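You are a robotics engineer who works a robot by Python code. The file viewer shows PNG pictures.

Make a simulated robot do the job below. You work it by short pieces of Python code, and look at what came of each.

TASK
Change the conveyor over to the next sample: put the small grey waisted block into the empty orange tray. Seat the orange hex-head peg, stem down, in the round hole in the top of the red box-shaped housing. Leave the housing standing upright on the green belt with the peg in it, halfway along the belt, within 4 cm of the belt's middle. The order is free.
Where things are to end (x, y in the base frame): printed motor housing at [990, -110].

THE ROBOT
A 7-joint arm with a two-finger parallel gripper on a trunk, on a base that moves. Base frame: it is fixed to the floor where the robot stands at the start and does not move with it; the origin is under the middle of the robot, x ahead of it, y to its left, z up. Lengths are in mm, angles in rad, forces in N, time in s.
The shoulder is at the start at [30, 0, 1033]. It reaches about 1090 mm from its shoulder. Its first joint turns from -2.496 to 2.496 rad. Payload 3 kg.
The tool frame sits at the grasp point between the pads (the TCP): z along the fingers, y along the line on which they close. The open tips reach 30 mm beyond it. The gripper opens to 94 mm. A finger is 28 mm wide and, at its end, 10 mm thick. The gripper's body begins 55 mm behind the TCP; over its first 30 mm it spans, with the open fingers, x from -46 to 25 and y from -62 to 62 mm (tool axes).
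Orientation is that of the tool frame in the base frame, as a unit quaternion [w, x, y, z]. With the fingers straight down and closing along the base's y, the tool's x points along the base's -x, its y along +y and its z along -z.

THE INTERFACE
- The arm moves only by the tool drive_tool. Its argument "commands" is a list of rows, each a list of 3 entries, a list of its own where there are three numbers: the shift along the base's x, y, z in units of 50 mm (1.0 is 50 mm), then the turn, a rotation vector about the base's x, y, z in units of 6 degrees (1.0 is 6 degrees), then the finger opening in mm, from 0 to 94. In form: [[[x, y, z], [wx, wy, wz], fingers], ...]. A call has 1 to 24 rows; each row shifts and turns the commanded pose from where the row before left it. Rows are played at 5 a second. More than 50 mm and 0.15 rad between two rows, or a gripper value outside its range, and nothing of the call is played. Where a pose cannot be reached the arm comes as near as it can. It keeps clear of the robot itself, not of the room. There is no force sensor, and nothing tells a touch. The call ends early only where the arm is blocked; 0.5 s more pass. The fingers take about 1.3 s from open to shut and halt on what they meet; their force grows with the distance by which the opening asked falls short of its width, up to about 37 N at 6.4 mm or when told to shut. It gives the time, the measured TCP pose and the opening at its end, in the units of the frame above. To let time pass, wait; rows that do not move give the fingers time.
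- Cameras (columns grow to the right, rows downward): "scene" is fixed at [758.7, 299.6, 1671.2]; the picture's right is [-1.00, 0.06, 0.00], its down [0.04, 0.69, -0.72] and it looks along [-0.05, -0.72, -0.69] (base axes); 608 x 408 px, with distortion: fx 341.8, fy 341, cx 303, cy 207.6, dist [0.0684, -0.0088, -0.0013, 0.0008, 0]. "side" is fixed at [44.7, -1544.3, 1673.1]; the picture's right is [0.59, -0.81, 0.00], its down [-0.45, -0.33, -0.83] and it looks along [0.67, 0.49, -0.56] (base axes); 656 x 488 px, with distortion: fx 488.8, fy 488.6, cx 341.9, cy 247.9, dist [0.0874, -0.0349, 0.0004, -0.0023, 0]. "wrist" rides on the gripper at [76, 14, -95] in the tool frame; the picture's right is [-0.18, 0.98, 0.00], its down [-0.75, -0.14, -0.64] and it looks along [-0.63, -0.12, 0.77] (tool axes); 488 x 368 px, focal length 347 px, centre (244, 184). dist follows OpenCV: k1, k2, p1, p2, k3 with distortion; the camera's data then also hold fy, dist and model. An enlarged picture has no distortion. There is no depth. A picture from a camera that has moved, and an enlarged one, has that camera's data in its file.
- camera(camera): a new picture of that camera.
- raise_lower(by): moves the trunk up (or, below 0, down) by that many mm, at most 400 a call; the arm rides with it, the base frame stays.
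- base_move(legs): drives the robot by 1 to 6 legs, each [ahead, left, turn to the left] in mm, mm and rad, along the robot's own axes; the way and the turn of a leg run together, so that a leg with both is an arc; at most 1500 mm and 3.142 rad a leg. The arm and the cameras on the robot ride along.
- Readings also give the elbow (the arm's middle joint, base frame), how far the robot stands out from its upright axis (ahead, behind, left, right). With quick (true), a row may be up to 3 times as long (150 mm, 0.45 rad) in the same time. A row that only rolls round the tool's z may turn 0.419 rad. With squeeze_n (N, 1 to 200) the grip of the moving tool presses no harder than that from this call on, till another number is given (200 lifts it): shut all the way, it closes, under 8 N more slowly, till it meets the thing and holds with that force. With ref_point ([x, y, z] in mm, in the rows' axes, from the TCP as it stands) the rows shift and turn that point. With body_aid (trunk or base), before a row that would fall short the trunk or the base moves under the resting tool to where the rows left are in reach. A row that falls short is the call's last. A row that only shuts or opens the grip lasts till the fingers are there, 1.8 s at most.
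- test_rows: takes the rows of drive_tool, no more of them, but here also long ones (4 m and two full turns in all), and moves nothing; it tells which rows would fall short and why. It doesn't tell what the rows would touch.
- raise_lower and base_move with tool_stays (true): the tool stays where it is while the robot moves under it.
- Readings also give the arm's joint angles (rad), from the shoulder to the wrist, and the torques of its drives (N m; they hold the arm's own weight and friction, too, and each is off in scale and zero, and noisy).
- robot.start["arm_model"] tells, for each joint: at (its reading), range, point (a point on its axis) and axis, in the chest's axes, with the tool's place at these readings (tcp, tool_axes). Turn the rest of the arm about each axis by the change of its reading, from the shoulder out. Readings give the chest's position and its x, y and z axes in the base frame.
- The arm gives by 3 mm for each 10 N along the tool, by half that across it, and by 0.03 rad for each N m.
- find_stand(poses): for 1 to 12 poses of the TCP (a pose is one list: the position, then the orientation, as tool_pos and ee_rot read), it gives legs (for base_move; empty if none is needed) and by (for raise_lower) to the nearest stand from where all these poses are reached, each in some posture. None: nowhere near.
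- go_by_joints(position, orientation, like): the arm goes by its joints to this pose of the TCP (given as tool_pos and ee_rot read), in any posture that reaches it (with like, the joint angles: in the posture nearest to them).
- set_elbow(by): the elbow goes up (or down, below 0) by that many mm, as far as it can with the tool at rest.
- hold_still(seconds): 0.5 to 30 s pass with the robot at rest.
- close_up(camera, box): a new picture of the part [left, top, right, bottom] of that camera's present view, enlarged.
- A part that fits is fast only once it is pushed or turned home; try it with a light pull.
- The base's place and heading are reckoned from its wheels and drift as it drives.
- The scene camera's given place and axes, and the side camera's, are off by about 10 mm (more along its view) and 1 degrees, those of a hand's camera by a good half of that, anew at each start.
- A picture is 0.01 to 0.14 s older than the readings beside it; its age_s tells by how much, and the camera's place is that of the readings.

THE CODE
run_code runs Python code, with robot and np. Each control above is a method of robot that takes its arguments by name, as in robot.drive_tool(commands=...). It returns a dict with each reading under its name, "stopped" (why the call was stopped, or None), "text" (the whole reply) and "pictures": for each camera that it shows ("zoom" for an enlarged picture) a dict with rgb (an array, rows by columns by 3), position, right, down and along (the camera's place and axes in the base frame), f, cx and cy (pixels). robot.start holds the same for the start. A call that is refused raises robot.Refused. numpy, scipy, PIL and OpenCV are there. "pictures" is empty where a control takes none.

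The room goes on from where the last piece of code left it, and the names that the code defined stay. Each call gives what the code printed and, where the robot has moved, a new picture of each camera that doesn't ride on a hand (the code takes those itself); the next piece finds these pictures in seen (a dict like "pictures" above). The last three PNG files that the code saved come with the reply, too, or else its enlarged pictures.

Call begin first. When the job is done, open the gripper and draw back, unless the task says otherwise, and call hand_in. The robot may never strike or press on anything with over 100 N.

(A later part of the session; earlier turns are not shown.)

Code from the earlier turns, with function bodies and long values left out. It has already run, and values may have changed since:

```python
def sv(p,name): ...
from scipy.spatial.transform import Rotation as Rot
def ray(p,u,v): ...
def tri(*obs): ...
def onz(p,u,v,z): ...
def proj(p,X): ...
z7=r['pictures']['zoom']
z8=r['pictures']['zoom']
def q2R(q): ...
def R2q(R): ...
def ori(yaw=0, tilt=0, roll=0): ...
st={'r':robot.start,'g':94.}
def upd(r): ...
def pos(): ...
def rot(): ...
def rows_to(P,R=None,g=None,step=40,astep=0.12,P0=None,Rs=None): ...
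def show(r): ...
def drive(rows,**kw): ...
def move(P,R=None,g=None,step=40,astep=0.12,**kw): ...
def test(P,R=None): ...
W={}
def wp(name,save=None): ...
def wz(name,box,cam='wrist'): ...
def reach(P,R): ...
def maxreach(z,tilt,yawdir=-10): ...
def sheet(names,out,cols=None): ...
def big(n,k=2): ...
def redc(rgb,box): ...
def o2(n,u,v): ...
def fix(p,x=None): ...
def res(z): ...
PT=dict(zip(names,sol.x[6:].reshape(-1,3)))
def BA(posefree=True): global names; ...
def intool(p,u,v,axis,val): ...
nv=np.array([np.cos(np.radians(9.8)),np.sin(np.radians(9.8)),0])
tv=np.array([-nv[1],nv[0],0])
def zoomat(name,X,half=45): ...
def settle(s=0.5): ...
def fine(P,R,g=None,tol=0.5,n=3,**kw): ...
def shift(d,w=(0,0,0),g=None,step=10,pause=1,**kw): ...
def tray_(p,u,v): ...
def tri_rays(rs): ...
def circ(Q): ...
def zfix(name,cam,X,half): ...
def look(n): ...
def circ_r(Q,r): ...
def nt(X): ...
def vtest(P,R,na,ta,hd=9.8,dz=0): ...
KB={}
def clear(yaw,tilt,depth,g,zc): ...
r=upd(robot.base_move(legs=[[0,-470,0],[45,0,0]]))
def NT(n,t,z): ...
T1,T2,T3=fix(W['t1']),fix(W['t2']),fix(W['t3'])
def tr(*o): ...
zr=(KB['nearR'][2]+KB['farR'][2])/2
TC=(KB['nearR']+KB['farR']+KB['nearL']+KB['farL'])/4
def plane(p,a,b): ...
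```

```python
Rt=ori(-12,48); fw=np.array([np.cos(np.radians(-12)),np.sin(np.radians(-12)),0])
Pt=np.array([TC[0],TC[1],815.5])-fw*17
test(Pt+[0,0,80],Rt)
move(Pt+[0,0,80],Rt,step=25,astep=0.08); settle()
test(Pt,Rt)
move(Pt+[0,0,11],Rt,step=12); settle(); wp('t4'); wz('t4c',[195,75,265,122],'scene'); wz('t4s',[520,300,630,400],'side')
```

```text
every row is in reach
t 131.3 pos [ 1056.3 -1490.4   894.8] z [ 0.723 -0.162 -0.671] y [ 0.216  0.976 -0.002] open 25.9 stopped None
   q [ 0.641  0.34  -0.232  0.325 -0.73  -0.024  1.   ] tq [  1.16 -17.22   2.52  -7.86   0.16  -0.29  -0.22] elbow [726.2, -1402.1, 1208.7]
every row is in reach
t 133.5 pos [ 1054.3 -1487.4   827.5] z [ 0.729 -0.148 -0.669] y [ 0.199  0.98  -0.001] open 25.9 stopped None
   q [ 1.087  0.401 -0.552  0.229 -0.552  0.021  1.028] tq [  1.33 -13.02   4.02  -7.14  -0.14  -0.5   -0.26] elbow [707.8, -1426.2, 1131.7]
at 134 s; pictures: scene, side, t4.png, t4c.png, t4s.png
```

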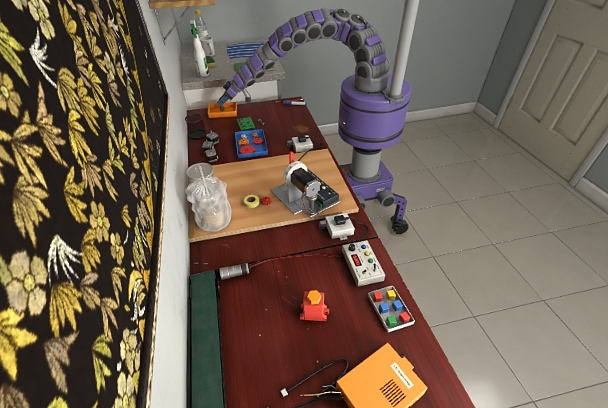

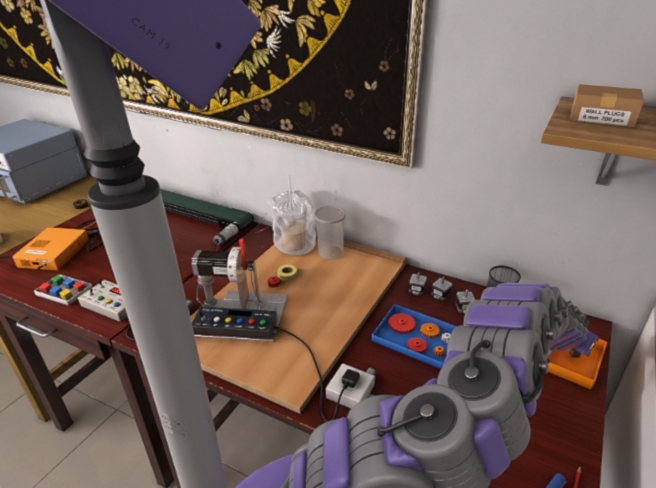

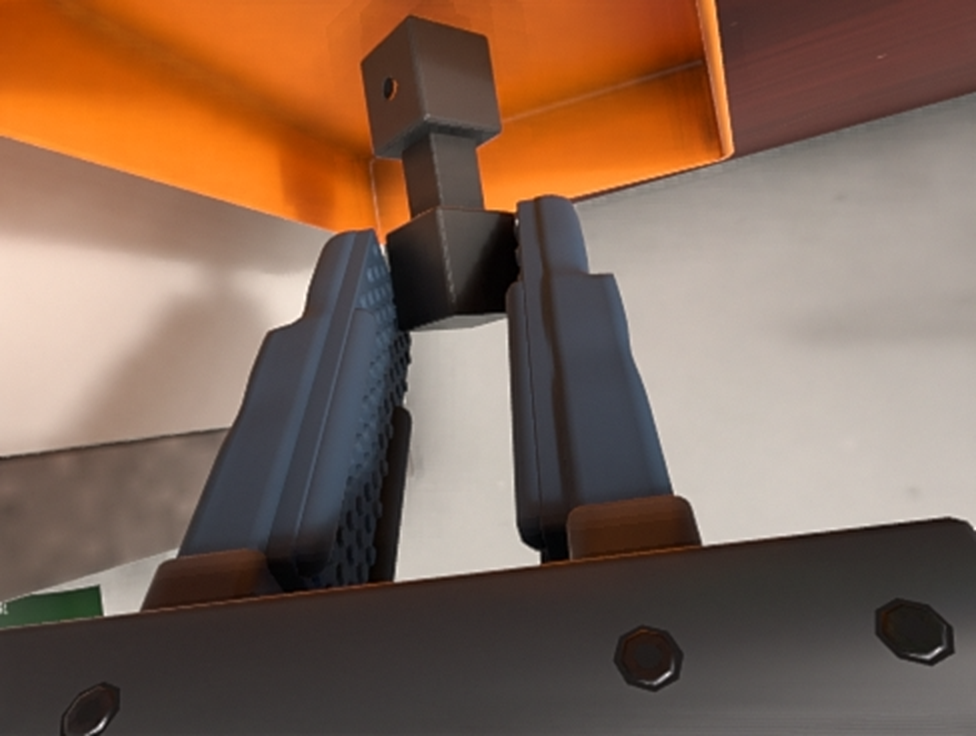

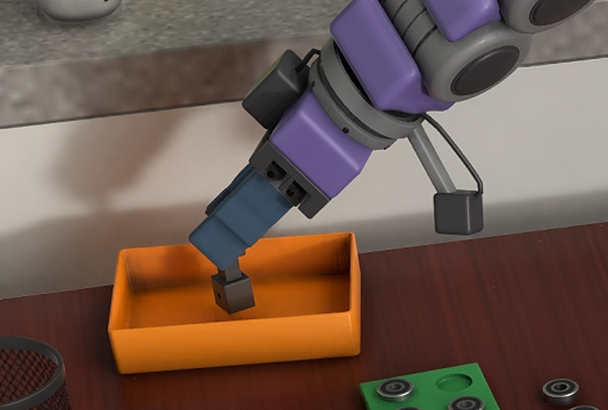

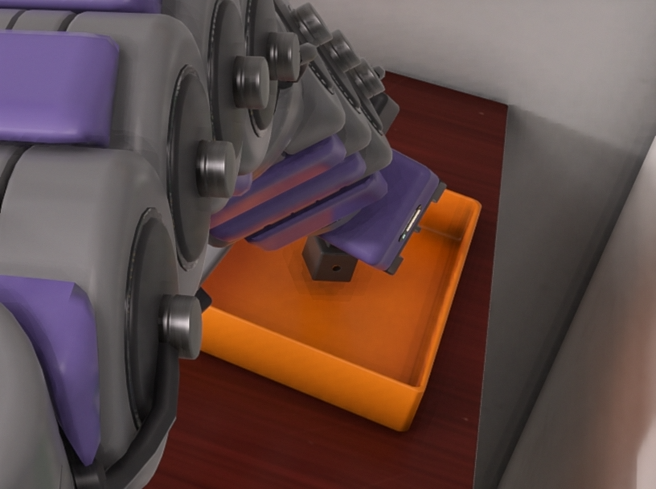

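```python
def bp():
    p=robot.close_up(camera='wrist',box=[165,0,265,75])['pictures']['zoom']; a=np.asarray(p['rgb']).astype(int)
    m=(a[...,0]-a[...,2]<45); ys,xs=np.nonzero(m); return ys.min(),round(xs.mean(),1),round(ys.mean(),1),m.sum()
shift([0,0,-7],step=3,pause=2); print(bp())
t0=np.array(st['r']['joint torques'])
for i in range(9):
    r=shift([0,0,-1.0],step=3,pause=2); t=np.array(r['joint torques']); print(i,bp(),t-t0)
    if (t[1]-t0[1])+(t[3]-t0[3])>3.0: print('touch'); break
wp('t5'); wz('t5c',[200,90,245,120],'scene')
```

```text
t 135.8 pos [ 1054.7 -1486.5   821.7] z [ 0.73  -0.148 -0.667] y [ 0.199  0.98  -0.001] open 25.9 stopped None
   q [ 1.119  0.412 -0.565  0.218 -0.628  0.03   1.087] tq [  0.45 -12.75   3.32  -7.3    0.01  -0.52  -0.33] elbow [706.5, -1432.6, 1125.5]
(np.int64(37), np.float64(249.4), np.float64(216.9), np.int64(87260))
t 136.4 pos [ 1054.6 -1486.6   821.5] z [ 0.729 -0.154 -0.667] y [ 0.204  0.979 -0.003] open 25.9 stopped None
   q [ 1.117  0.412 -0.565  0.218 -0.628  0.03   1.087] tq [  1.07 -12.73   3.34  -7.49  -0.01  -0.51  -0.31] elbow [706.5, -1432.6, 1125.5]
0 (np.int64(37), np.float64(249.7), np.float64(216.8), np.int64(87084)) [ 0.62  0.02  0.02 -0.19 -0.02  0.01  0.02]
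t 137.1 pos [ 1053.8 -1487.2   820. ] z [ 0.729 -0.154 -0.667] y [ 0.204  0.979 -0.003] open 25.9 stopped None
   q [ 1.131  0.415 -0.572  0.213 -0.634  0.035  1.089] tq [  1.43 -12.92   3.27  -6.95  -0.16  -0.54  -0.3 ] elbow [706.3, -1432.6, 1122.4]
1 (np.int64(37), np.float64(258.8), np.float64(213.1), np.int64(80471)) [ 0.98 -0.17 -0.05  0.35 -0.17 -0.02  0.03]
t 137.8 pos [ 1053.  -1486.1   819.2] z [ 0.729 -0.154 -0.667] y [ 0.204  0.979 -0.003] open 25.9 stopped None
   q [ 1.143  0.417 -0.579  0.211 -0.637  0.035  1.093] tq [  0.59 -12.01   3.16  -7.54  -0.1   -0.53  -0.36] elbow [705.2, -1431.0, 1120.0]
2 (np.int64(37), np.float64(262.9), np.float64(212.2), np.int64(76780)) [ 0.14  0.74 -0.16 -0.24 -0.11 -0.01 -0.03]
t 138.5 pos [ 1053.  -1486.3   819.1] z [ 0.731 -0.151 -0.665] y [ 0.201  0.98  -0.001] open 25.9 stopped None
   q [ 1.147  0.419 -0.581  0.209 -0.641  0.037  1.093] tq [ 1.95 -9.04  2.65 -3.04 -0.17  0.66 -0.29] elbow [703.8, -1433.0, 1117.2]
3 (np.int64(37), np.float64(246.3), np.float64(218.3), np.int64(89751)) [ 1.5   3.71 -0.67  4.26 -0.18  1.18  0.04]
touch
at 139 s; pictures: scene, side, t5.png, t5c.png
```

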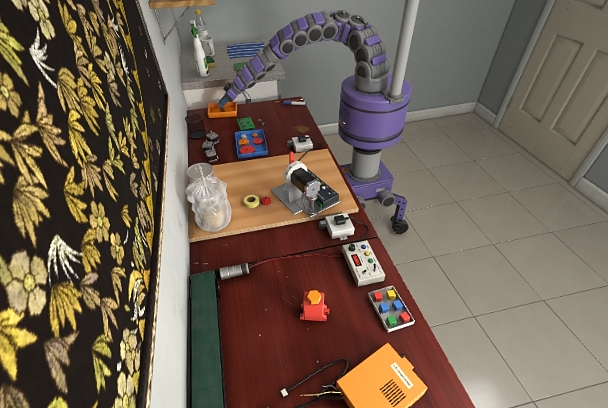

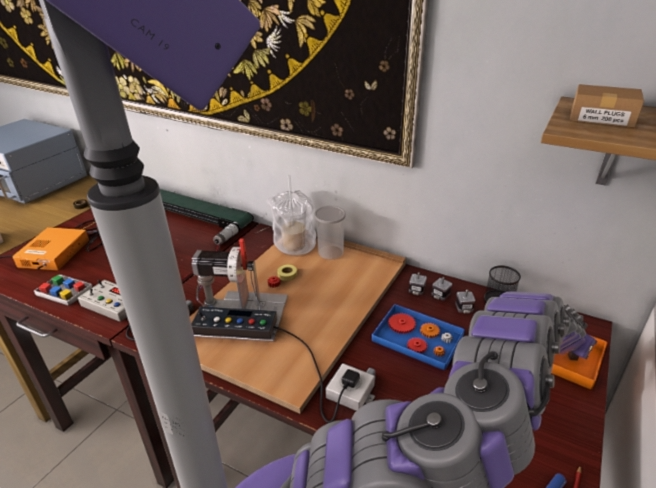

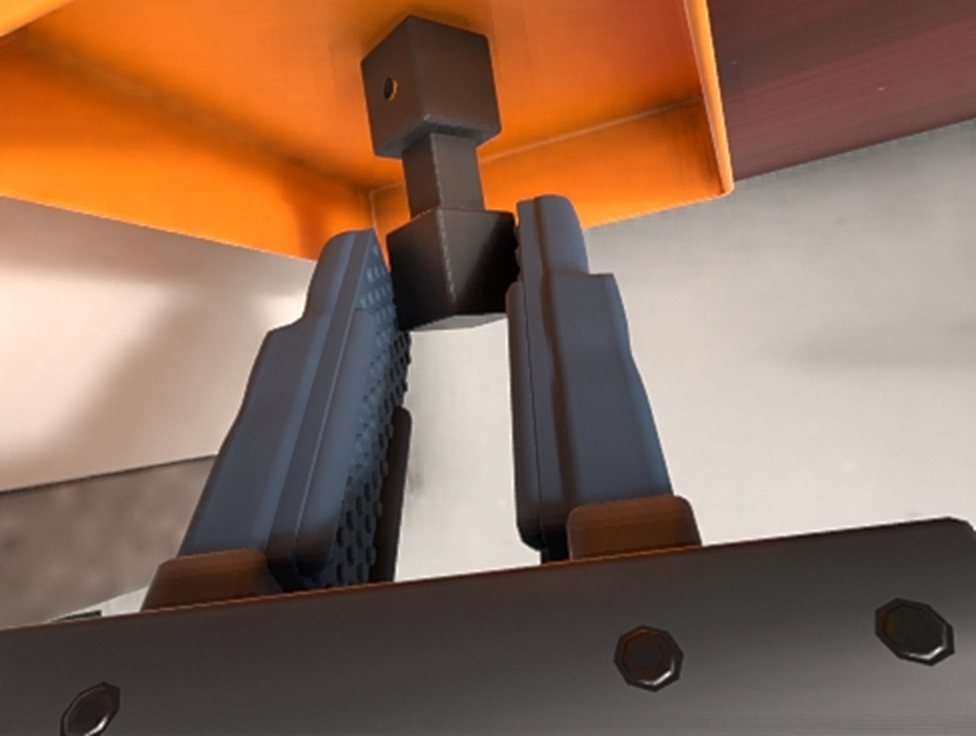

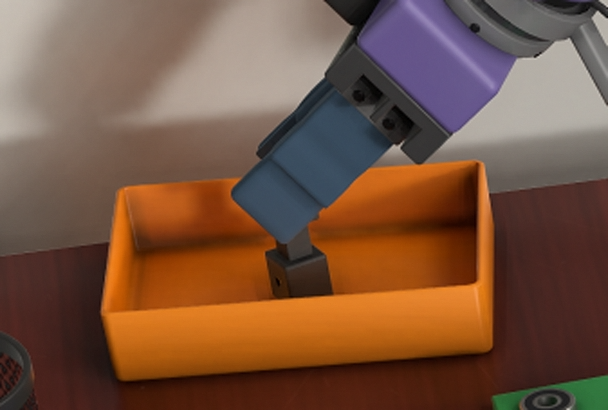

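```python
shift([0,0,0.4],pause=1)
drive([[[0,0,0],[0,0,0],31.],[[0,0,0],[0,0,0],46.],[[0,0,0],[0,0,0],46.]])
wp('t6')
shift(rot().apply([0,0,-40]),step=8,pause=0); shift(rot().apply([0,0,-40])+[0,0,40],step=20,pause=2)
wz('t7c',[200,90,245,120],'scene')
```

```text
t 139.0 pos [ 1053.  -1486.4   819.1] z [ 0.731 -0.151 -0.665] y [ 0.201  0.98  -0.001] open 25.9 stopped None
   q [ 1.148  0.419 -0.581  0.209 -0.641  0.037  1.093] tq [ 1.77 -7.97  2.78 -2.04 -0.05  0.9  -0.33] elbow [704.9, -1435.7, 1117.2]
t 140.2 pos [ 1053.3 -1486.1   819. ] z [ 0.728 -0.15  -0.669] y [0.202 0.979 0.001] open 46.0 stopped None
   q [ 1.133  0.415 -0.572  0.213 -0.634  0.033  1.089] tq [  0.96 -12.3    2.62  -7.28  -0.14  -0.47  -0.33] elbow [707.4, -1431.1, 1119.1]
t 142.0 pos [ 1023.8 -1480.5   845.1] z [ 0.73  -0.147 -0.667] y [0.2   0.98  0.002] open 46.0 stopped None
   q [ 1.033  0.337 -0.578  0.291 -0.529 -0.038  1.175] tq [  1.37 -13.39   4.44  -7.77   0.21  -0.14  -0.31] elbow [696.6, -1391.4, 1161.8]
t 143.3 pos [  997.1 -1473.8   911.9] z [ 0.729 -0.147 -0.669] y [0.2   0.98  0.002] open 46.0 stopped None
   q [ 0.764  0.265 -0.429  0.391 -0.641 -0.098  1.223] tq [  0.65 -14.55   3.85  -5.9    0.38  -0.43  -0.26] elbow [684.0, -1356.0, 1231.8]
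at 143 s; pictures: scene, side, t6.png, t7c.png
```

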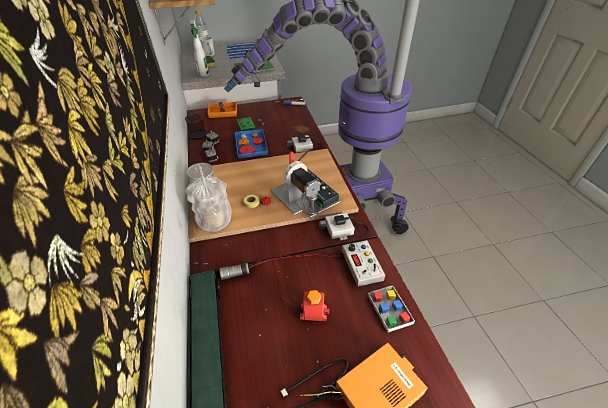

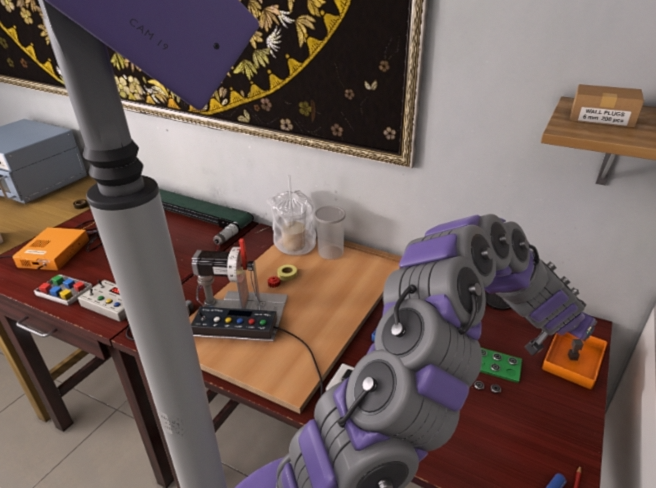

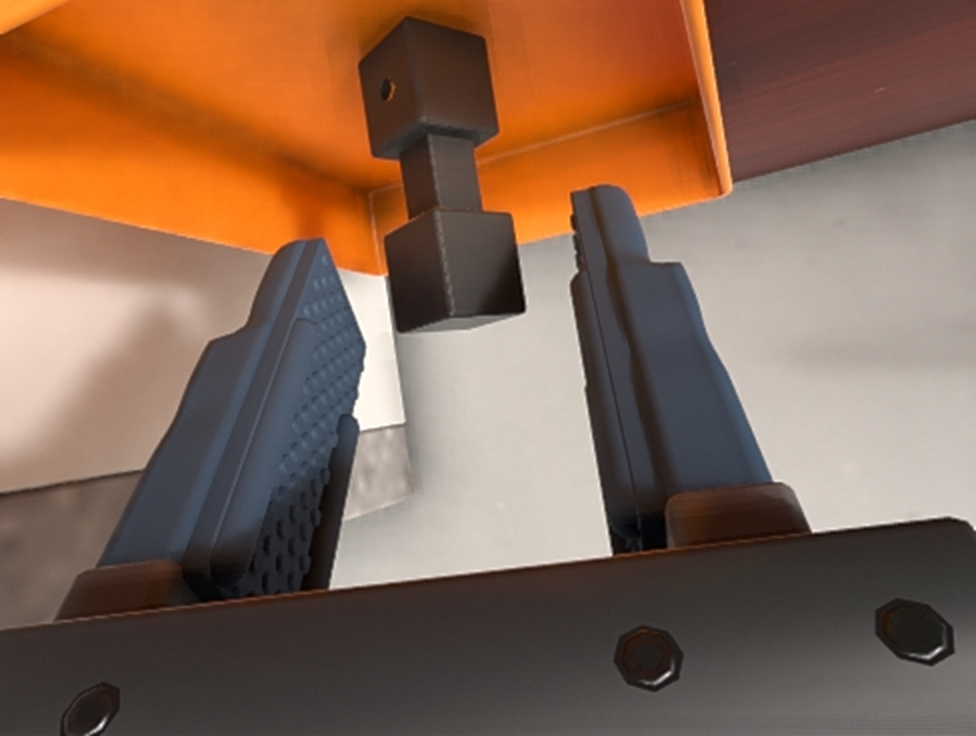

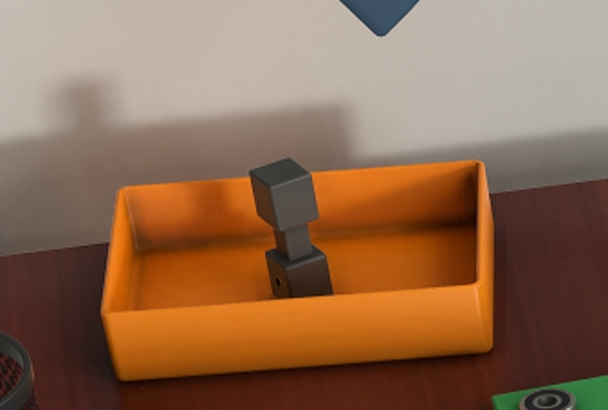

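```python
move(NT(660,-1520,1020),ori(-5,30),g=94,step=35)
move(NT(600,-1350,1120),ori(9.8,15),step=35)
r=upd(robot.base_move(legs=[[-40,0,0],[0,1085,0]])); print(r['robot x, y, heading'],r['stopped'],nt(np.r_[r['robot x, y, heading'][:2],0]),nt(pos()))
move(NT(620,-330,1000),ori(15,5),step=35); settle(); wp('m2')
```

```text
t 145.8 pos [  908.  -1384.2  1019.6] z [ 0.5   -0.052 -0.864] y [ 0.093  0.996 -0.006] open 93.9 stopped None
   q [-0.052  0.138  0.387  0.415 -1.143  0.208  0.607] tq [  1.1  -12.95  -5.5   -6.69  -0.25  -0.49  -0.31] elbow [604.4, -1420.4, 1345.1]
t 147.6 pos [  820.3 -1230.4  1120.1] z [ 0.253  0.047 -0.966] y [-0.167  0.986  0.004] open 93.9 stopped None
   q [-0.485  0.059  0.414  0.358 -0.911  0.415  0.398] tq [ 0.81 -9.6  -7.34 -6.36 -0.06 -0.53 -0.31] elbow [569.5, -1353.2, 1406.3]
[52.6, -257.4, 0.161] None [   8.021 -262.597    0.   ] [ 563.45  -263.043 1120.4  ]
t 155.4 pos [ 667.8 -218.7  999.2] z [ 0.088  0.022 -0.996] y [-0.258  0.966 -0.002] open 93.9 stopped None
   q [-0.548  0.19   0.506  0.241 -0.81   0.429 -0.065] tq [  0.93 -12.12  -8.71  -6.62   0.04  -0.16  -0.3 ] elbow [437.3, -264.1, 1317.1]
at 156 s; pictures: scene, side, m2.png
```

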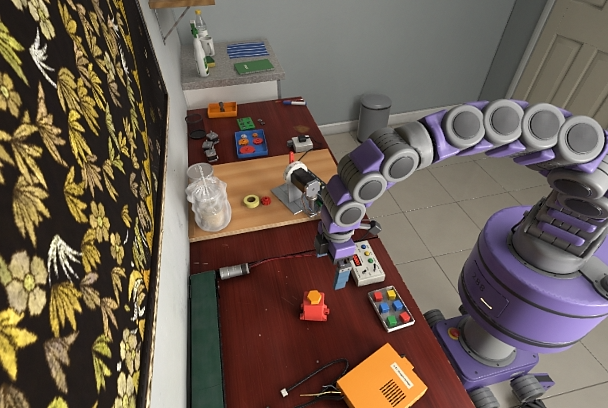

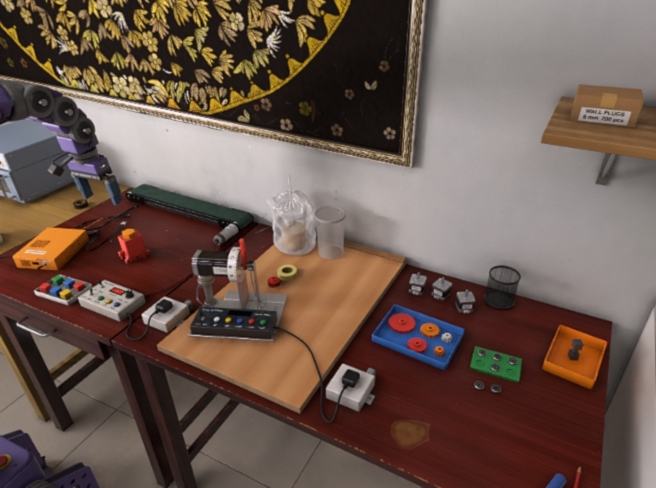

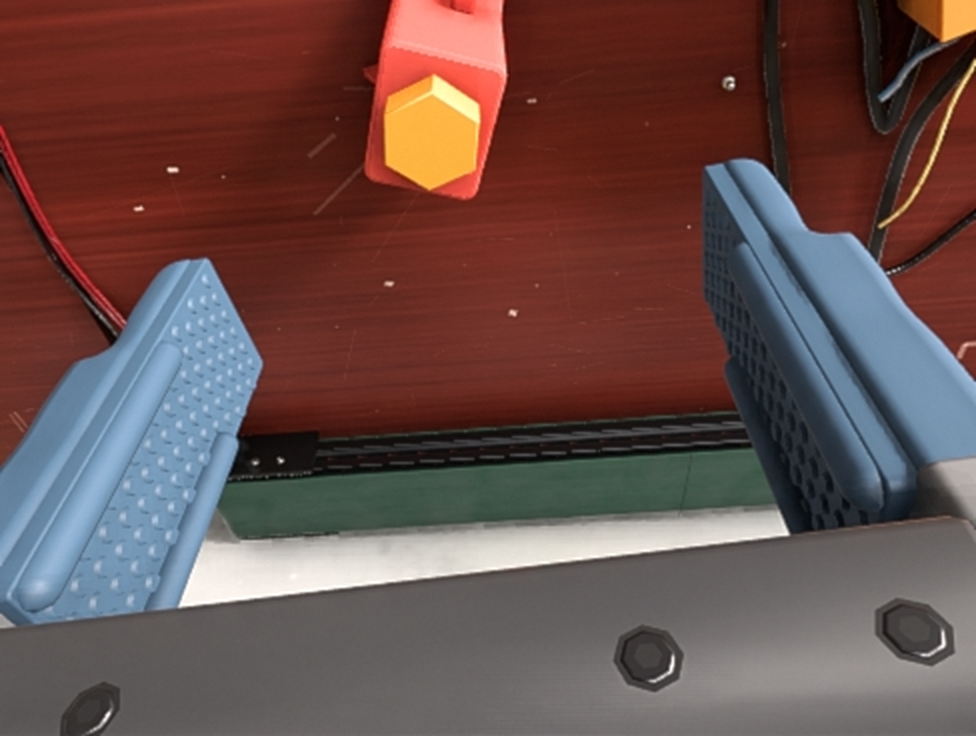

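```python
p=fix(W['m2'])
ds=[]
for k,(u,v) in dict(A=(513,313),B=(389,284),C=(172.5,170),C2=(139,208.5),G=(689,227),s1=(254,461),s2=(280,460)).items():
    d=onz(p,u/2,v/2,PT[k][2])-PT[k]; ds.append(d); print(k,d)
dr=np.mean(ds[:5],0); print('drift',dr,nt(dr))
B=np.r_[st['r']['robot x, y, heading'][:2],0]; print('true base',nt(B-dr))
```

```text
A [  7.794 -21.349   0.   ]
B [  6.193 -20.957   0.   ]
C [  3.331 -19.139   0.   ]
C2 [  2.688 -19.121   0.   ]
G [ 10.714 -19.699   0.   ]
s1 [  2.074 -24.839   0.   ]
s2 [  3.153 -24.445   0.   ]
drift [  6.144 -20.053   0.   ] [  2.641 -20.806   0.   ]
true base [   5.396 -241.692   -0.   ]
at 156 s; pictures: none, as the robot has not moved
```

```python
def fitdrift(name,obs):
    p=fix(W[name]); A_=np.array([onz(p,u/2,v/2,PT[k][2])[:2] for k,(u,v) in obs.items()]); B_=np.array([PT[k][:2] for k in obs])
    ca,cb=A_.mean(0),B_.mean(0); H_=(A_-ca).T@(B_-cb); th=np.arctan2(H_[0,1]-H_[1,0],H_[0,0]+H_[1,1])
    Rm=np.array([[np.cos(th),-np.sin(th)],[np.sin(th),np.cos(th)]]); t=cb-Rm@ca
    print('theta',th,'resid',np.linalg.norm(A_@Rm.T+t-B_,axis=1))
    return th,Rm,t
th,Rm,tt=fitdrift('m2',dict(A=(513,313),B=(389,284),C=(172.5,170),C2=(139,208.5),G=(689,227),s1=(254,461),s2=(280,460)))
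def true(X): return np.r_[Rm@np.array(X[:2])+tt,X[2]]
def odo(X): return np.r_[Rm.T@(np.array(X[:2],float)-tt),X[2]]
b=st['r']['robot x, y, heading']; print('true base',nt(true([b[0],b[1],0])),b[2]+th)
```

```text
theta 0.027568250513733416 resid [0.132 0.415 0.591 0.742 0.379 1.09  0.584]
true base [   2.484 -262.67     0.   ] 0.1885682505137334
at 156 s; pictures: none, as the robot has not moved
```

```python
r=upd(robot.base_move(legs=[[0,0,-0.017],[82,0,0]])); print(r['robot x, y, heading'],r['stopped'])
move(NT(640,-330,1000),ori(15,5),step=35); settle(); wp('m3')
Hc=odo(np.array([702.,-211,826])); hy=-8.8-np.degrees(th); print(Hc,hy)
Tg=odo(NT(958,-276,826+39)); wy=9.8-np.degrees(th)
for s in (90,-90):
  for tilt in (30,35,42):
    R=ori(hy+s,tilt); R2=ori(wy,tilt); f1=Rot.from_euler('z',hy+s,degrees=True).apply([1,0,0]); f2=Rot.from_euler('z',wy,degrees=True).apply([1,0,0])
    P1=Hc-10*f1; P2=Tg-10*f2; up=np.array([0,0,90.])
    rows=rows_to(P1+up,R,step=150,astep=.4)+rows_to(P1,R,step=150,P0=P1+up,Rs=R)+rows_to(P1+up,R,step=150,P0=P1,Rs=R)+rows_to(P2+[0,0,50],R2,step=100,astep=.3,P0=P1+up,Rs=R)+rows_to(P2,R2,step=150,P0=P2+[0,0,50],Rs=R2)
    print(s,tilt,len(rows),robot.test_rows(commands=rows)['text'][:260])
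```

```text
[135.5, -245.1, 0.146] None
t 158.6 pos [ 684.7 -217.  1002.3] z [ 0.087  0.016 -0.996] y [-0.262  0.965 -0.008] open 93.9 stopped None
   q [-0.374  0.122  0.489  0.363 -0.967  0.394  0.159] tq [  0.7  -12.14  -7.31  -3.06   0.07  -0.62  -0.28] elbow [473.2, -303.4, 1337.7]
[ 708.501 -227.954  826.   ] -10.379544402996288
90 30 11 every row is in reach
90 35 12 every row is in reach
90 42 12 every row is in reach
-90 30 16 every row is in reach
-90 35 16 every row is in reach
-90 42 16 every row is in reach
at 159 s; pictures: scene, side, m3.png
```

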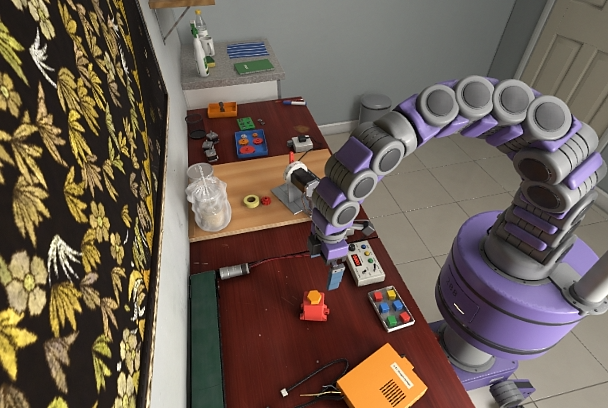

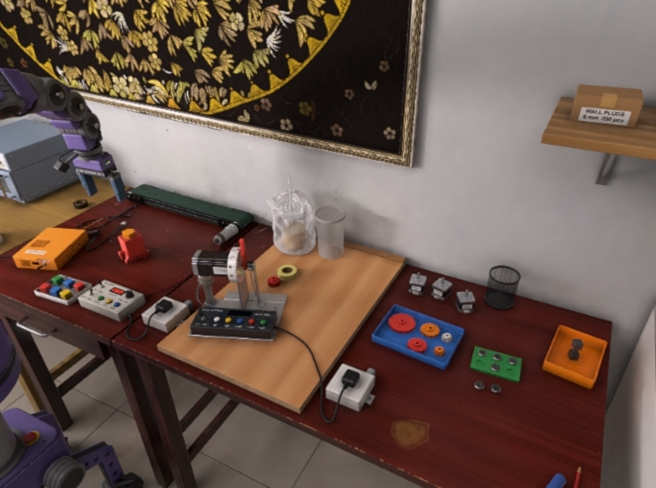

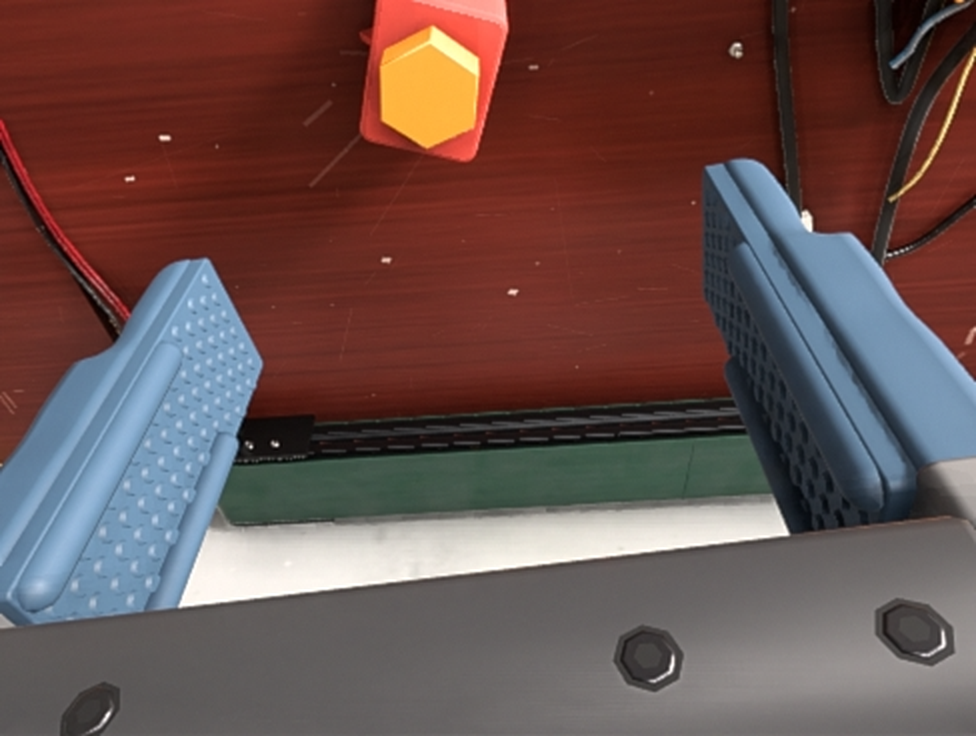

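```python
th,Rm,tt=fitdrift('m3',dict(A=(513,292),B=(386,260),C=(164.5,138),C2=(130,178.5),G=(693,203),s1=(249,445),s2=(275,444)))
b=st['r']['robot x, y, heading']; print('true base',nt(true([b[0],b[1],0])),b[2]+th)
wy=9.8-np.degrees(th); hy=-8.8-np.degrees(th)
move(odo(NT(850,-290,930)),ori(wy+8,15),step=30); settle(); wp('m4')
Hc=odo(np.array([702.,-211,826])); f1=Rot.from_euler('z',hy+90,degrees=True).apply([1,0,0])
move(Hc+[0,0,150]-f1*40,ori(40,15),step=35)
move(Hc+[0,0,95]-f1*45,ori(hy+90,15),step=30); settle(); wp('g1')
```

```text
theta 0.025663094174887654 resid [0.275 0.345 0.197 0.331 0.484 0.152 0.432]
true base [  85.08  -259.936    0.   ] 0.17166309417488765
t 161.9 pos [ 897.4 -164.4  929.2] z [ 0.251  0.08  -0.965] y [-0.282  0.959  0.006] open 93.9 stopped None
   q [-0.506  0.421  0.386  0.061 -0.108  0.436 -0.394] tq [  1.28 -16.16  -3.54  -7.55   0.22  -0.42  -0.3 ] elbow [613.1, -167.9, 1203.8]
t 164.7 pos [ 703.7 -269.4  975. ] z [ 0.198  0.163 -0.967] y [-0.642  0.767 -0.003] open 93.9 stopped None
   q [-0.155  0.14   0.508  0.384 -0.873  0.312 -0.492] tq [  1.29 -11.78  -6.88  -5.75   0.3   -0.37  -0.23] elbow [468.1, -363.8, 1316.6]
t 166.4 pos [ 701.2 -273.7  922.4] z [ 0.043  0.253 -0.967] y [-0.984  0.179  0.003] open 93.9 stopped None
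   q [-0.293  0.202  0.607  0.311 -0.749  0.351 -1.433] tq [ 1.63 -9.95 -8.14 -5.01  0.42 -0.13 -0.28] elbow [506.2, -359.3, 1280.3]
at 167 s; pictures: scene, side, m4.png, g1.png
```

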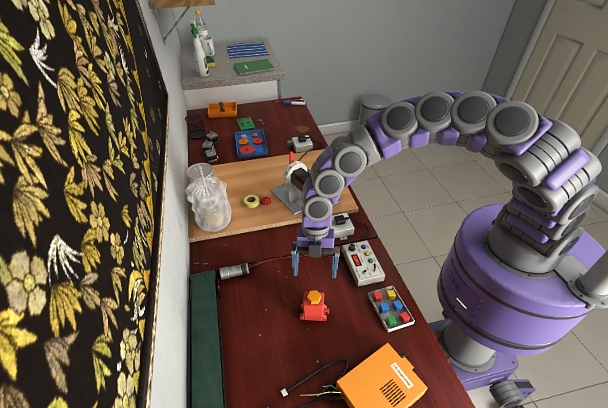

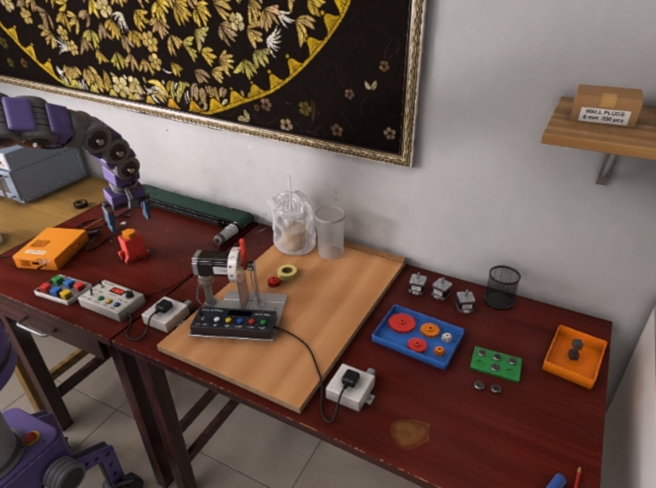

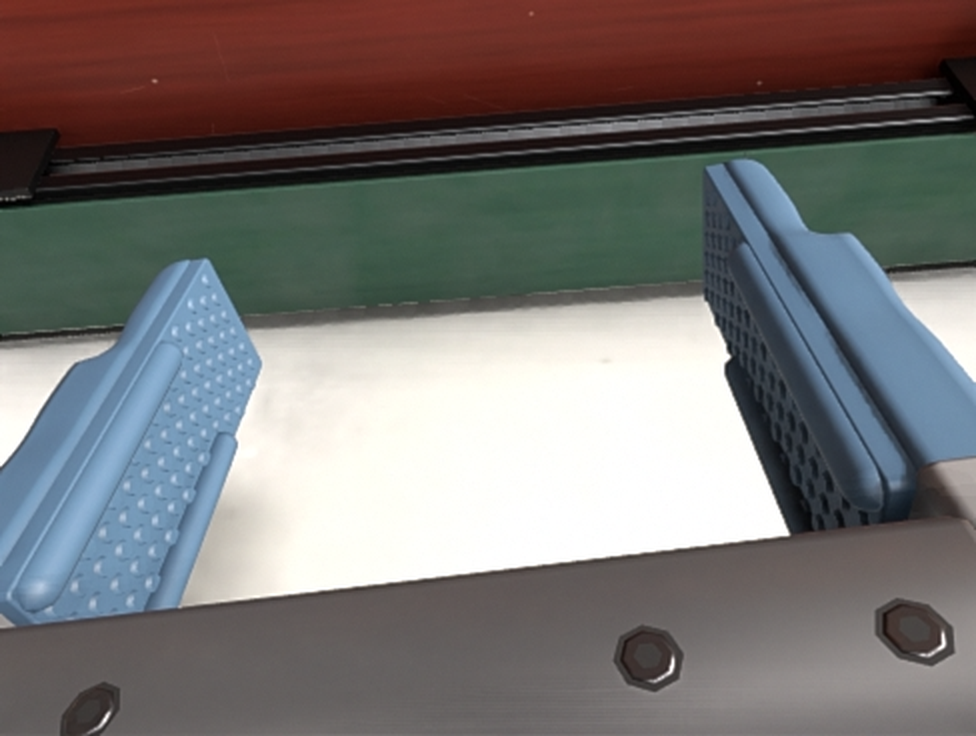

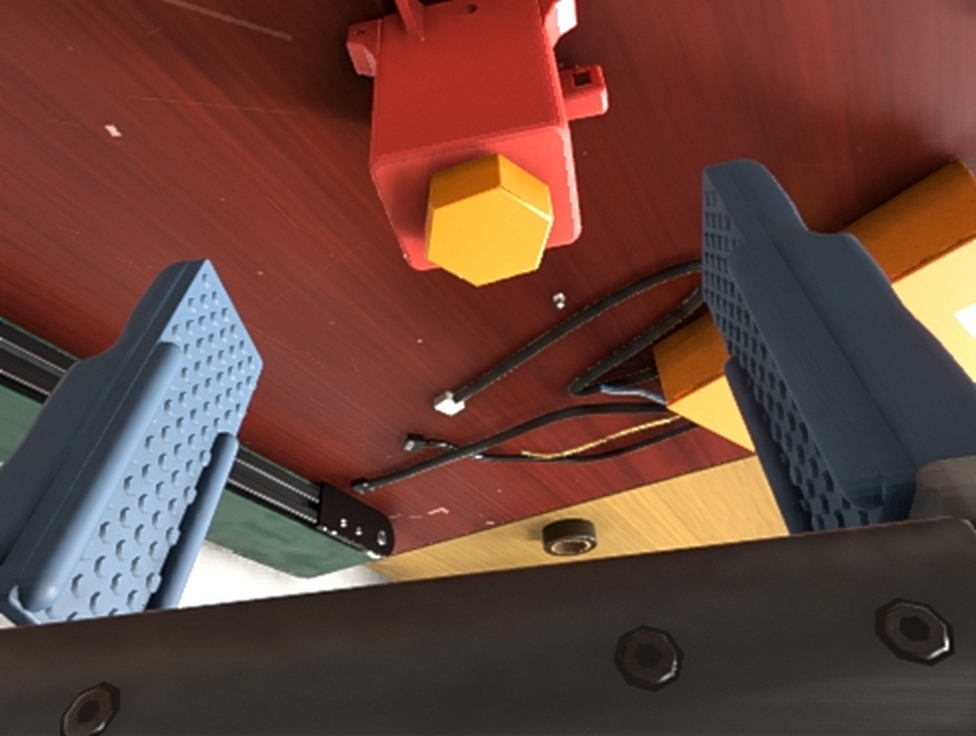

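```python
p=fix(W['m4'])
for n,u,v in [('front',60,208),('front',480,170),('front',940,135),('back',100,328),('back',480,298),('back',900,267),('plateR',33,197),('plateL',975,118)]: print(n,nt(true(onz(p,u/2,v/2,790))))
g=fix(W['g1']); m=fix(W['m3'])
pg=np.array([onz(g,u/2,v/2,843.6) for u,v in [(500,186),(553,220),(539,268),(478,286),(425,256),(431,204)]]); print('peg g1',pg.mean(0),np.linalg.norm(pg-pg.mean(0),axis=1))
pm=np.array([onz(m,u/2,v/2,843.6) for u,v in [(431,40),(479,72),(475,123),(428,150),(380,119),(380,67)]]); print('peg m3',pm.mean(0))
print('tri',tri((g,*(np.mean([(500,186),(553,220),(539,268),(478,286),(425,256),(431,204)],0)/2)),(m,*(np.mean([(431,40),(479,72),(475,123),(428,150),(380,119),(380,67)],0)/2))))
for nm,l in dict(near=[(385,158),(555,124)],left=[(372,178),(403,255)],right=[(571,138),(582,228)]).items():
    Q=np.array([onz(g,u/2,v/2,828.5) for u,v in l]); d=Q[1]-Q[0]; print(nm,Q,np.degrees(np.arctan2(d[1],d[0])))
print('lug top',onz(g,604/2,90/2,785),onz(g,606/2,110/2,785),Hc)
move(pos()+[0,0,80],step=30)
Rg=ori(hy+90,33); Pup=Hc+[0,0,170]-f1*60
r=upd(robot.go_by_joints(position=list(map(float,Pup)),orientation=R2q(Rg),like=[0.3,0.15,0.0,0.4,0.7,0.3,-2.0])); show(r)
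```

```text
front [ 926.549 -441.503  790.   ]
front [ 923.92  -283.999  790.   ]
front [ 924.083 -114.291  790.   ]
back [ 996.168 -461.849  790.   ]
back [ 995.338 -288.119  790.   ]
back [995.903 -97.619 790.   ]
plateR [ 920.6   -448.159  790.   ]
plateL [ 917.733 -104.765  790.   ]
peg g1 [ 709.971 -226.56   843.6  ] [19.201 19.376 20.234 20.124 19.475 20.633]
peg m3 [ 709.909 -228.197  843.6  ]
tri (array([ 709.281, -228.166,  844.39 ]), [0.2, 0.2])
near [[ 729.541 -253.162  828.5  ]
 [ 682.547 -244.587  828.5  ]] 169.65899531172423
left [[ 736.195 -248.545  828.5  ]
 [ 742.158 -217.423  828.5  ]] 79.1532534515464
right [[ 679.759 -238.525  828.5  ]
 [ 685.667 -204.758  828.5  ]] 80.07641036262304
lug top [ 668.234 -219.29   785.   ] [ 669.373 -211.677  785.   ] [ 709.816 -229.075  826.   ]
t 167.9 pos [ 702.2 -275.  1000.4] z [ 0.043  0.252 -0.967] y [-0.983  0.183  0.004] open 93.9 stopped None
   q [-0.295  0.161  0.562  0.297 -0.721  0.408 -1.391] tq [  0.88 -11.59  -8.06  -4.89   0.57  -0.1   -0.34] elbow [482.6, -361.5, 1331.4]
t 170.6 pos [ 717.2 -286.6 1037.3] z [ 0.137  0.53  -0.837] y [-0.988  0.138 -0.074] open 93.9 stopped None
   q [-0.031  0.194  0.469  0.298 -0.18   0.41  -1.812] tq [-13.36 -21.43  29.6  -30.89  -4.15   4.23   0.7 ] elbow [480.0, -400.1, 1342.7]
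at 171 s; pictures: scene, side
```

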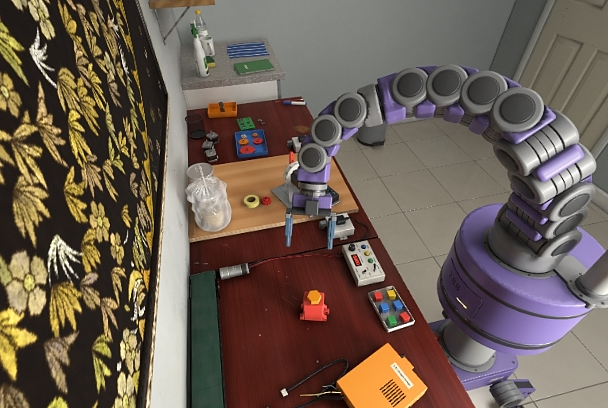

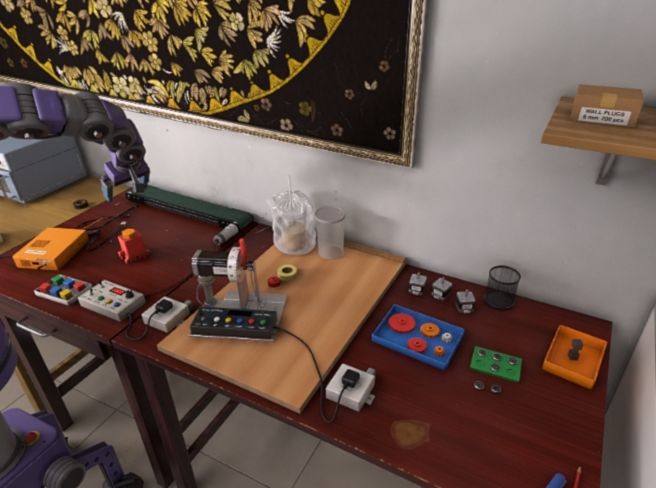

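```python
print(r['text']); print(Pup)
r=settle(1.0); show(r); print(r['text'])
wz('a',[250,60,450,260],'scene')
```

```text
t: 170.6
tool_pos: [717.2, -286.6, 1037.3]
ee_rot: [0.237, -0.637, 0.716, 0.159]
opening: 93.9
joint angles: [-0.031, 0.194, 0.469, 0.298, -0.18, 0.41, -1.812]
joint torques: [-13.36, -21.43, 29.6, -30.89, -4.15, 4.23, 0.7]
elbow: [480.0, -400.1, 1342.7]
trunk travel left (down, up): [-56.0, 334.0]
robot x, y, heading: [135.4, -245.2, 0.145]
stands out: [631.0, 294.0, 259.0, 317.0]
chest position: [140.2, -242.1, 1048.9]
chest axes: [[0.9897, 0.1433, -0.002], [-0.1433, 0.9897, 0.001], [0.0021, -0.0007, 1.0]]
[ 699.118 -288.114  996.   ]
t 171.6 pos [ 699.4 -289.2  996.2] z [ 0.093  0.538 -0.838] y [-0.985  0.175  0.004] open 93.9 stopped None
   q [ 0.44   0.236  0.082  0.375  0.49   0.372 -2.049] tq [  0.55 -15.24  -1.25  -6.04   0.93   0.07  -0.29] elbow [512.4, -385.0, 1352.5]
t: 171.6
tool_pos: [699.4, -289.2, 996.2]
ee_rot: [0.217, -0.615, 0.735, 0.184]
opening: 93.9
joint angles: [0.44, 0.236, 0.082, 0.375, 0.49, 0.372, -2.049]
joint torques: [0.55, -15.24, -1.25, -6.04, 0.93, 0.07, -0.29]
elbow: [512.4, -385.0, 1352.5]
trunk travel left (down, up): [-56.0, 334.0]
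robot x, y, heading: [135.3, -245.1, 0.145]
stands out: [612.0, 294.0, 259.0, 315.0]
chest position: [140.5, -241.9, 1048.9]
chest axes: [[0.9897, 0.1434, -0.0023], [-0.1434, 0.9897, 0.0011], [0.0024, -0.0007, 1.0]]
at 172 s; pictures: scene, side, a.png
```

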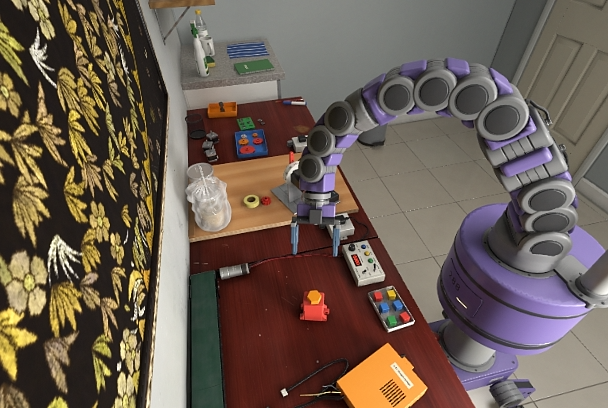

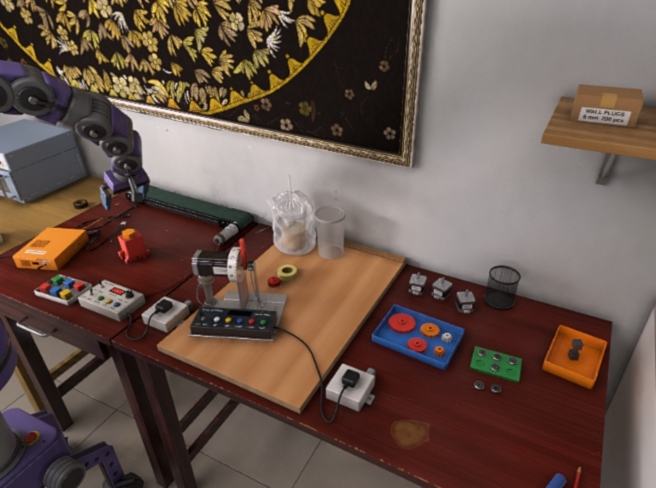

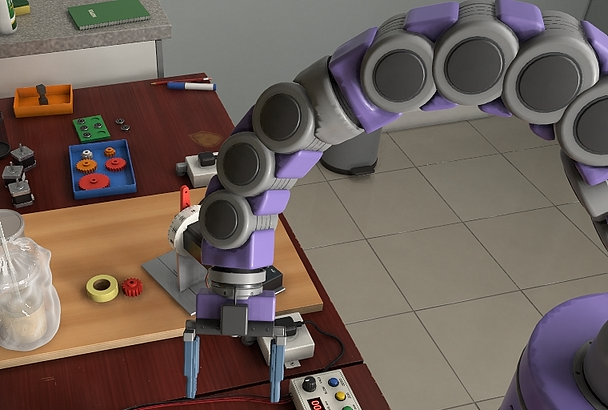

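```python
h0=tri((z7,289,170),(z8,225,91))[0]
print('lug top rel. to housing top',tri((z7,407,245),(z8,166,195))[0]-h0,tri((z7,405,224),(z8,182,207))[0]-h0,'foot',tri((z7,393,322),(z8,177,232))[0]-h0)
Hc=np.array([710.0,-228.0,826.]); hy=-10.35; f1=Rot.from_euler('z',hy+90,degrees=True).apply([1,0,0])
Rg=ori(hy+90,33); Pgr=Hc-f1*8+[0,0,2]
move(Pgr-Rg.apply([0,0,75]),Rg,step=25); settle(); wp('g2'); wz('g2s',[90,190,170,275],'side')
```

```text
lug top rel. to housing top [-43.178   7.978 -45.542] [-43.006  -2.522 -49.614] foot [-38.121  21.242 -77.616]
t 173.6 pos [ 702.1 -274.5  892.6] z [ 0.101  0.538 -0.837] y [-0.983  0.183 -0.001] open 93.9 stopped None
   q [ 0.354  0.295  0.155  0.391  0.482  0.293 -2.176] tq [  1.06 -16.    -1.14  -5.32   0.76   0.19  -0.28] elbow [544.9, -388.7, 1276.7]
at 174 s; pictures: scene, side, g2.png, g2s.png
```

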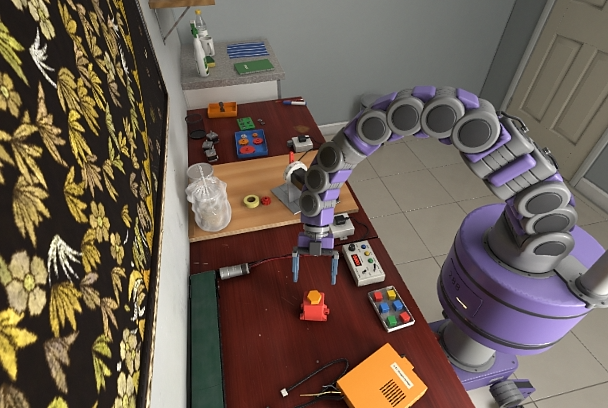

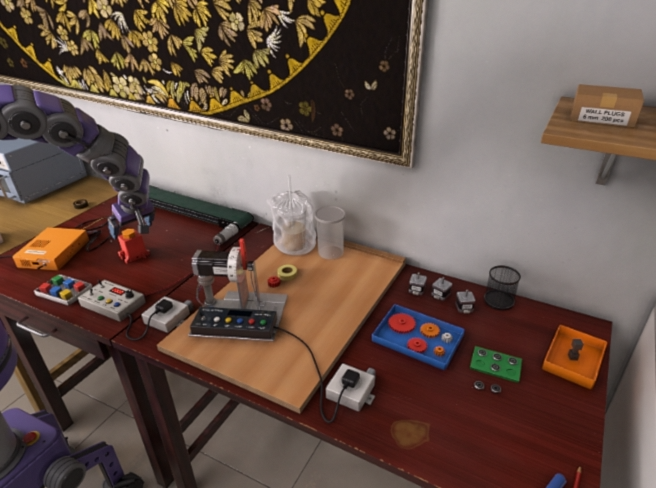

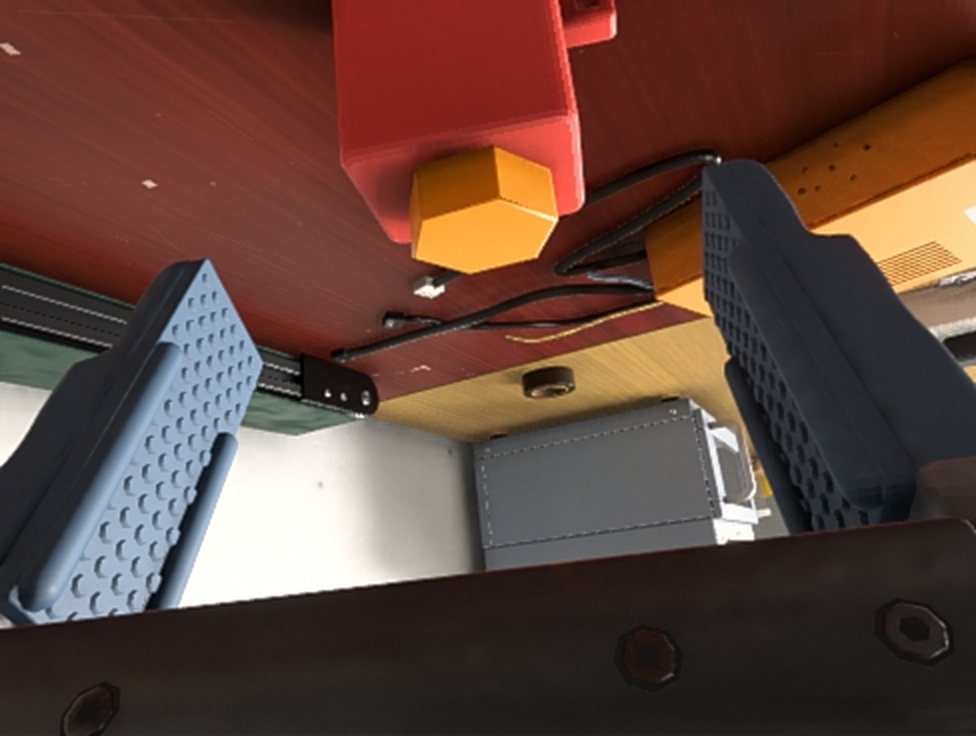

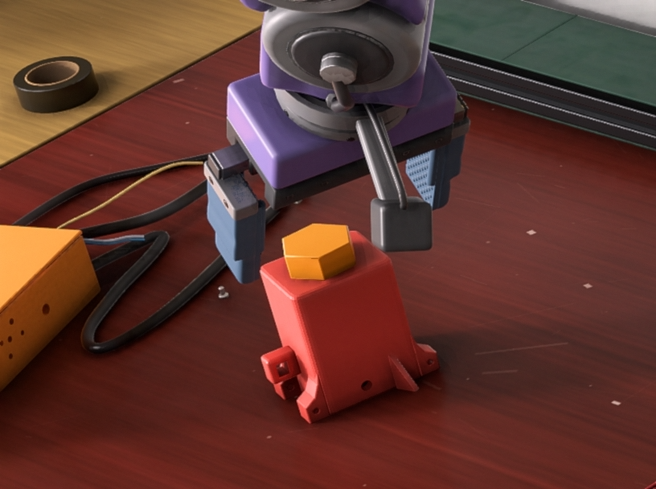

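```python
g=fix(W['g2'])
hexp=[(499,200),(558,220),(540,256),(471,274),(411,257),(421,221)]
pg=np.array([onz(g,u/2,v/2,844.2) for u,v in hexp]); print(pg.mean(0),rot().inv().apply(pg.mean(0)-pos()))
Q=np.array([onz(g,u/2,v/2,828) for u,v in [(341,162),(578,112)]]); print(Q,rot().inv().apply(Q-pos()))
move(Pgr-Rg.apply([0,0,30]),Rg,step=12); settle()
d=Pgr-pos(); shift(d,step=8,pause=2); wp('g3'); wz('g3s',[100,215,160,270],'side')
```

```text
[ 708.864 -226.322  844.2  ] [-14.232   1.997  67.268]
[[ 734.172 -251.743  828.   ]
 [ 678.011 -242.68   828.   ]] [[ 11.745 -27.473  69.694]
 [ 12.754  29.4    68.91 ]]
t 175.4 pos [ 703.6 -252.9  850.9] z [ 0.1    0.532 -0.841] y [-0.983  0.184 -0.   ] open 93.9 stopped None
   q [ 0.284  0.319  0.182  0.394  0.501  0.262 -2.211] tq [  1.26 -15.64  -2.02  -5.54   0.72   0.29  -0.32] elbow [562.4, -377.7, 1243.2]
t 177.1 pos [ 710.6 -234.3  828. ] z [ 0.1    0.53  -0.842] y [-0.983  0.183 -0.002] open 93.9 stopped None
   q [ 0.229  0.337  0.199  0.389  0.524  0.25  -2.229] tq [  0.73 -15.55  -1.45  -5.17   0.59   0.26  -0.36] elbow [572.0, -366.4, 1224.1]
at 177 s; pictures: scene, side, g3.png, g3s.png
```

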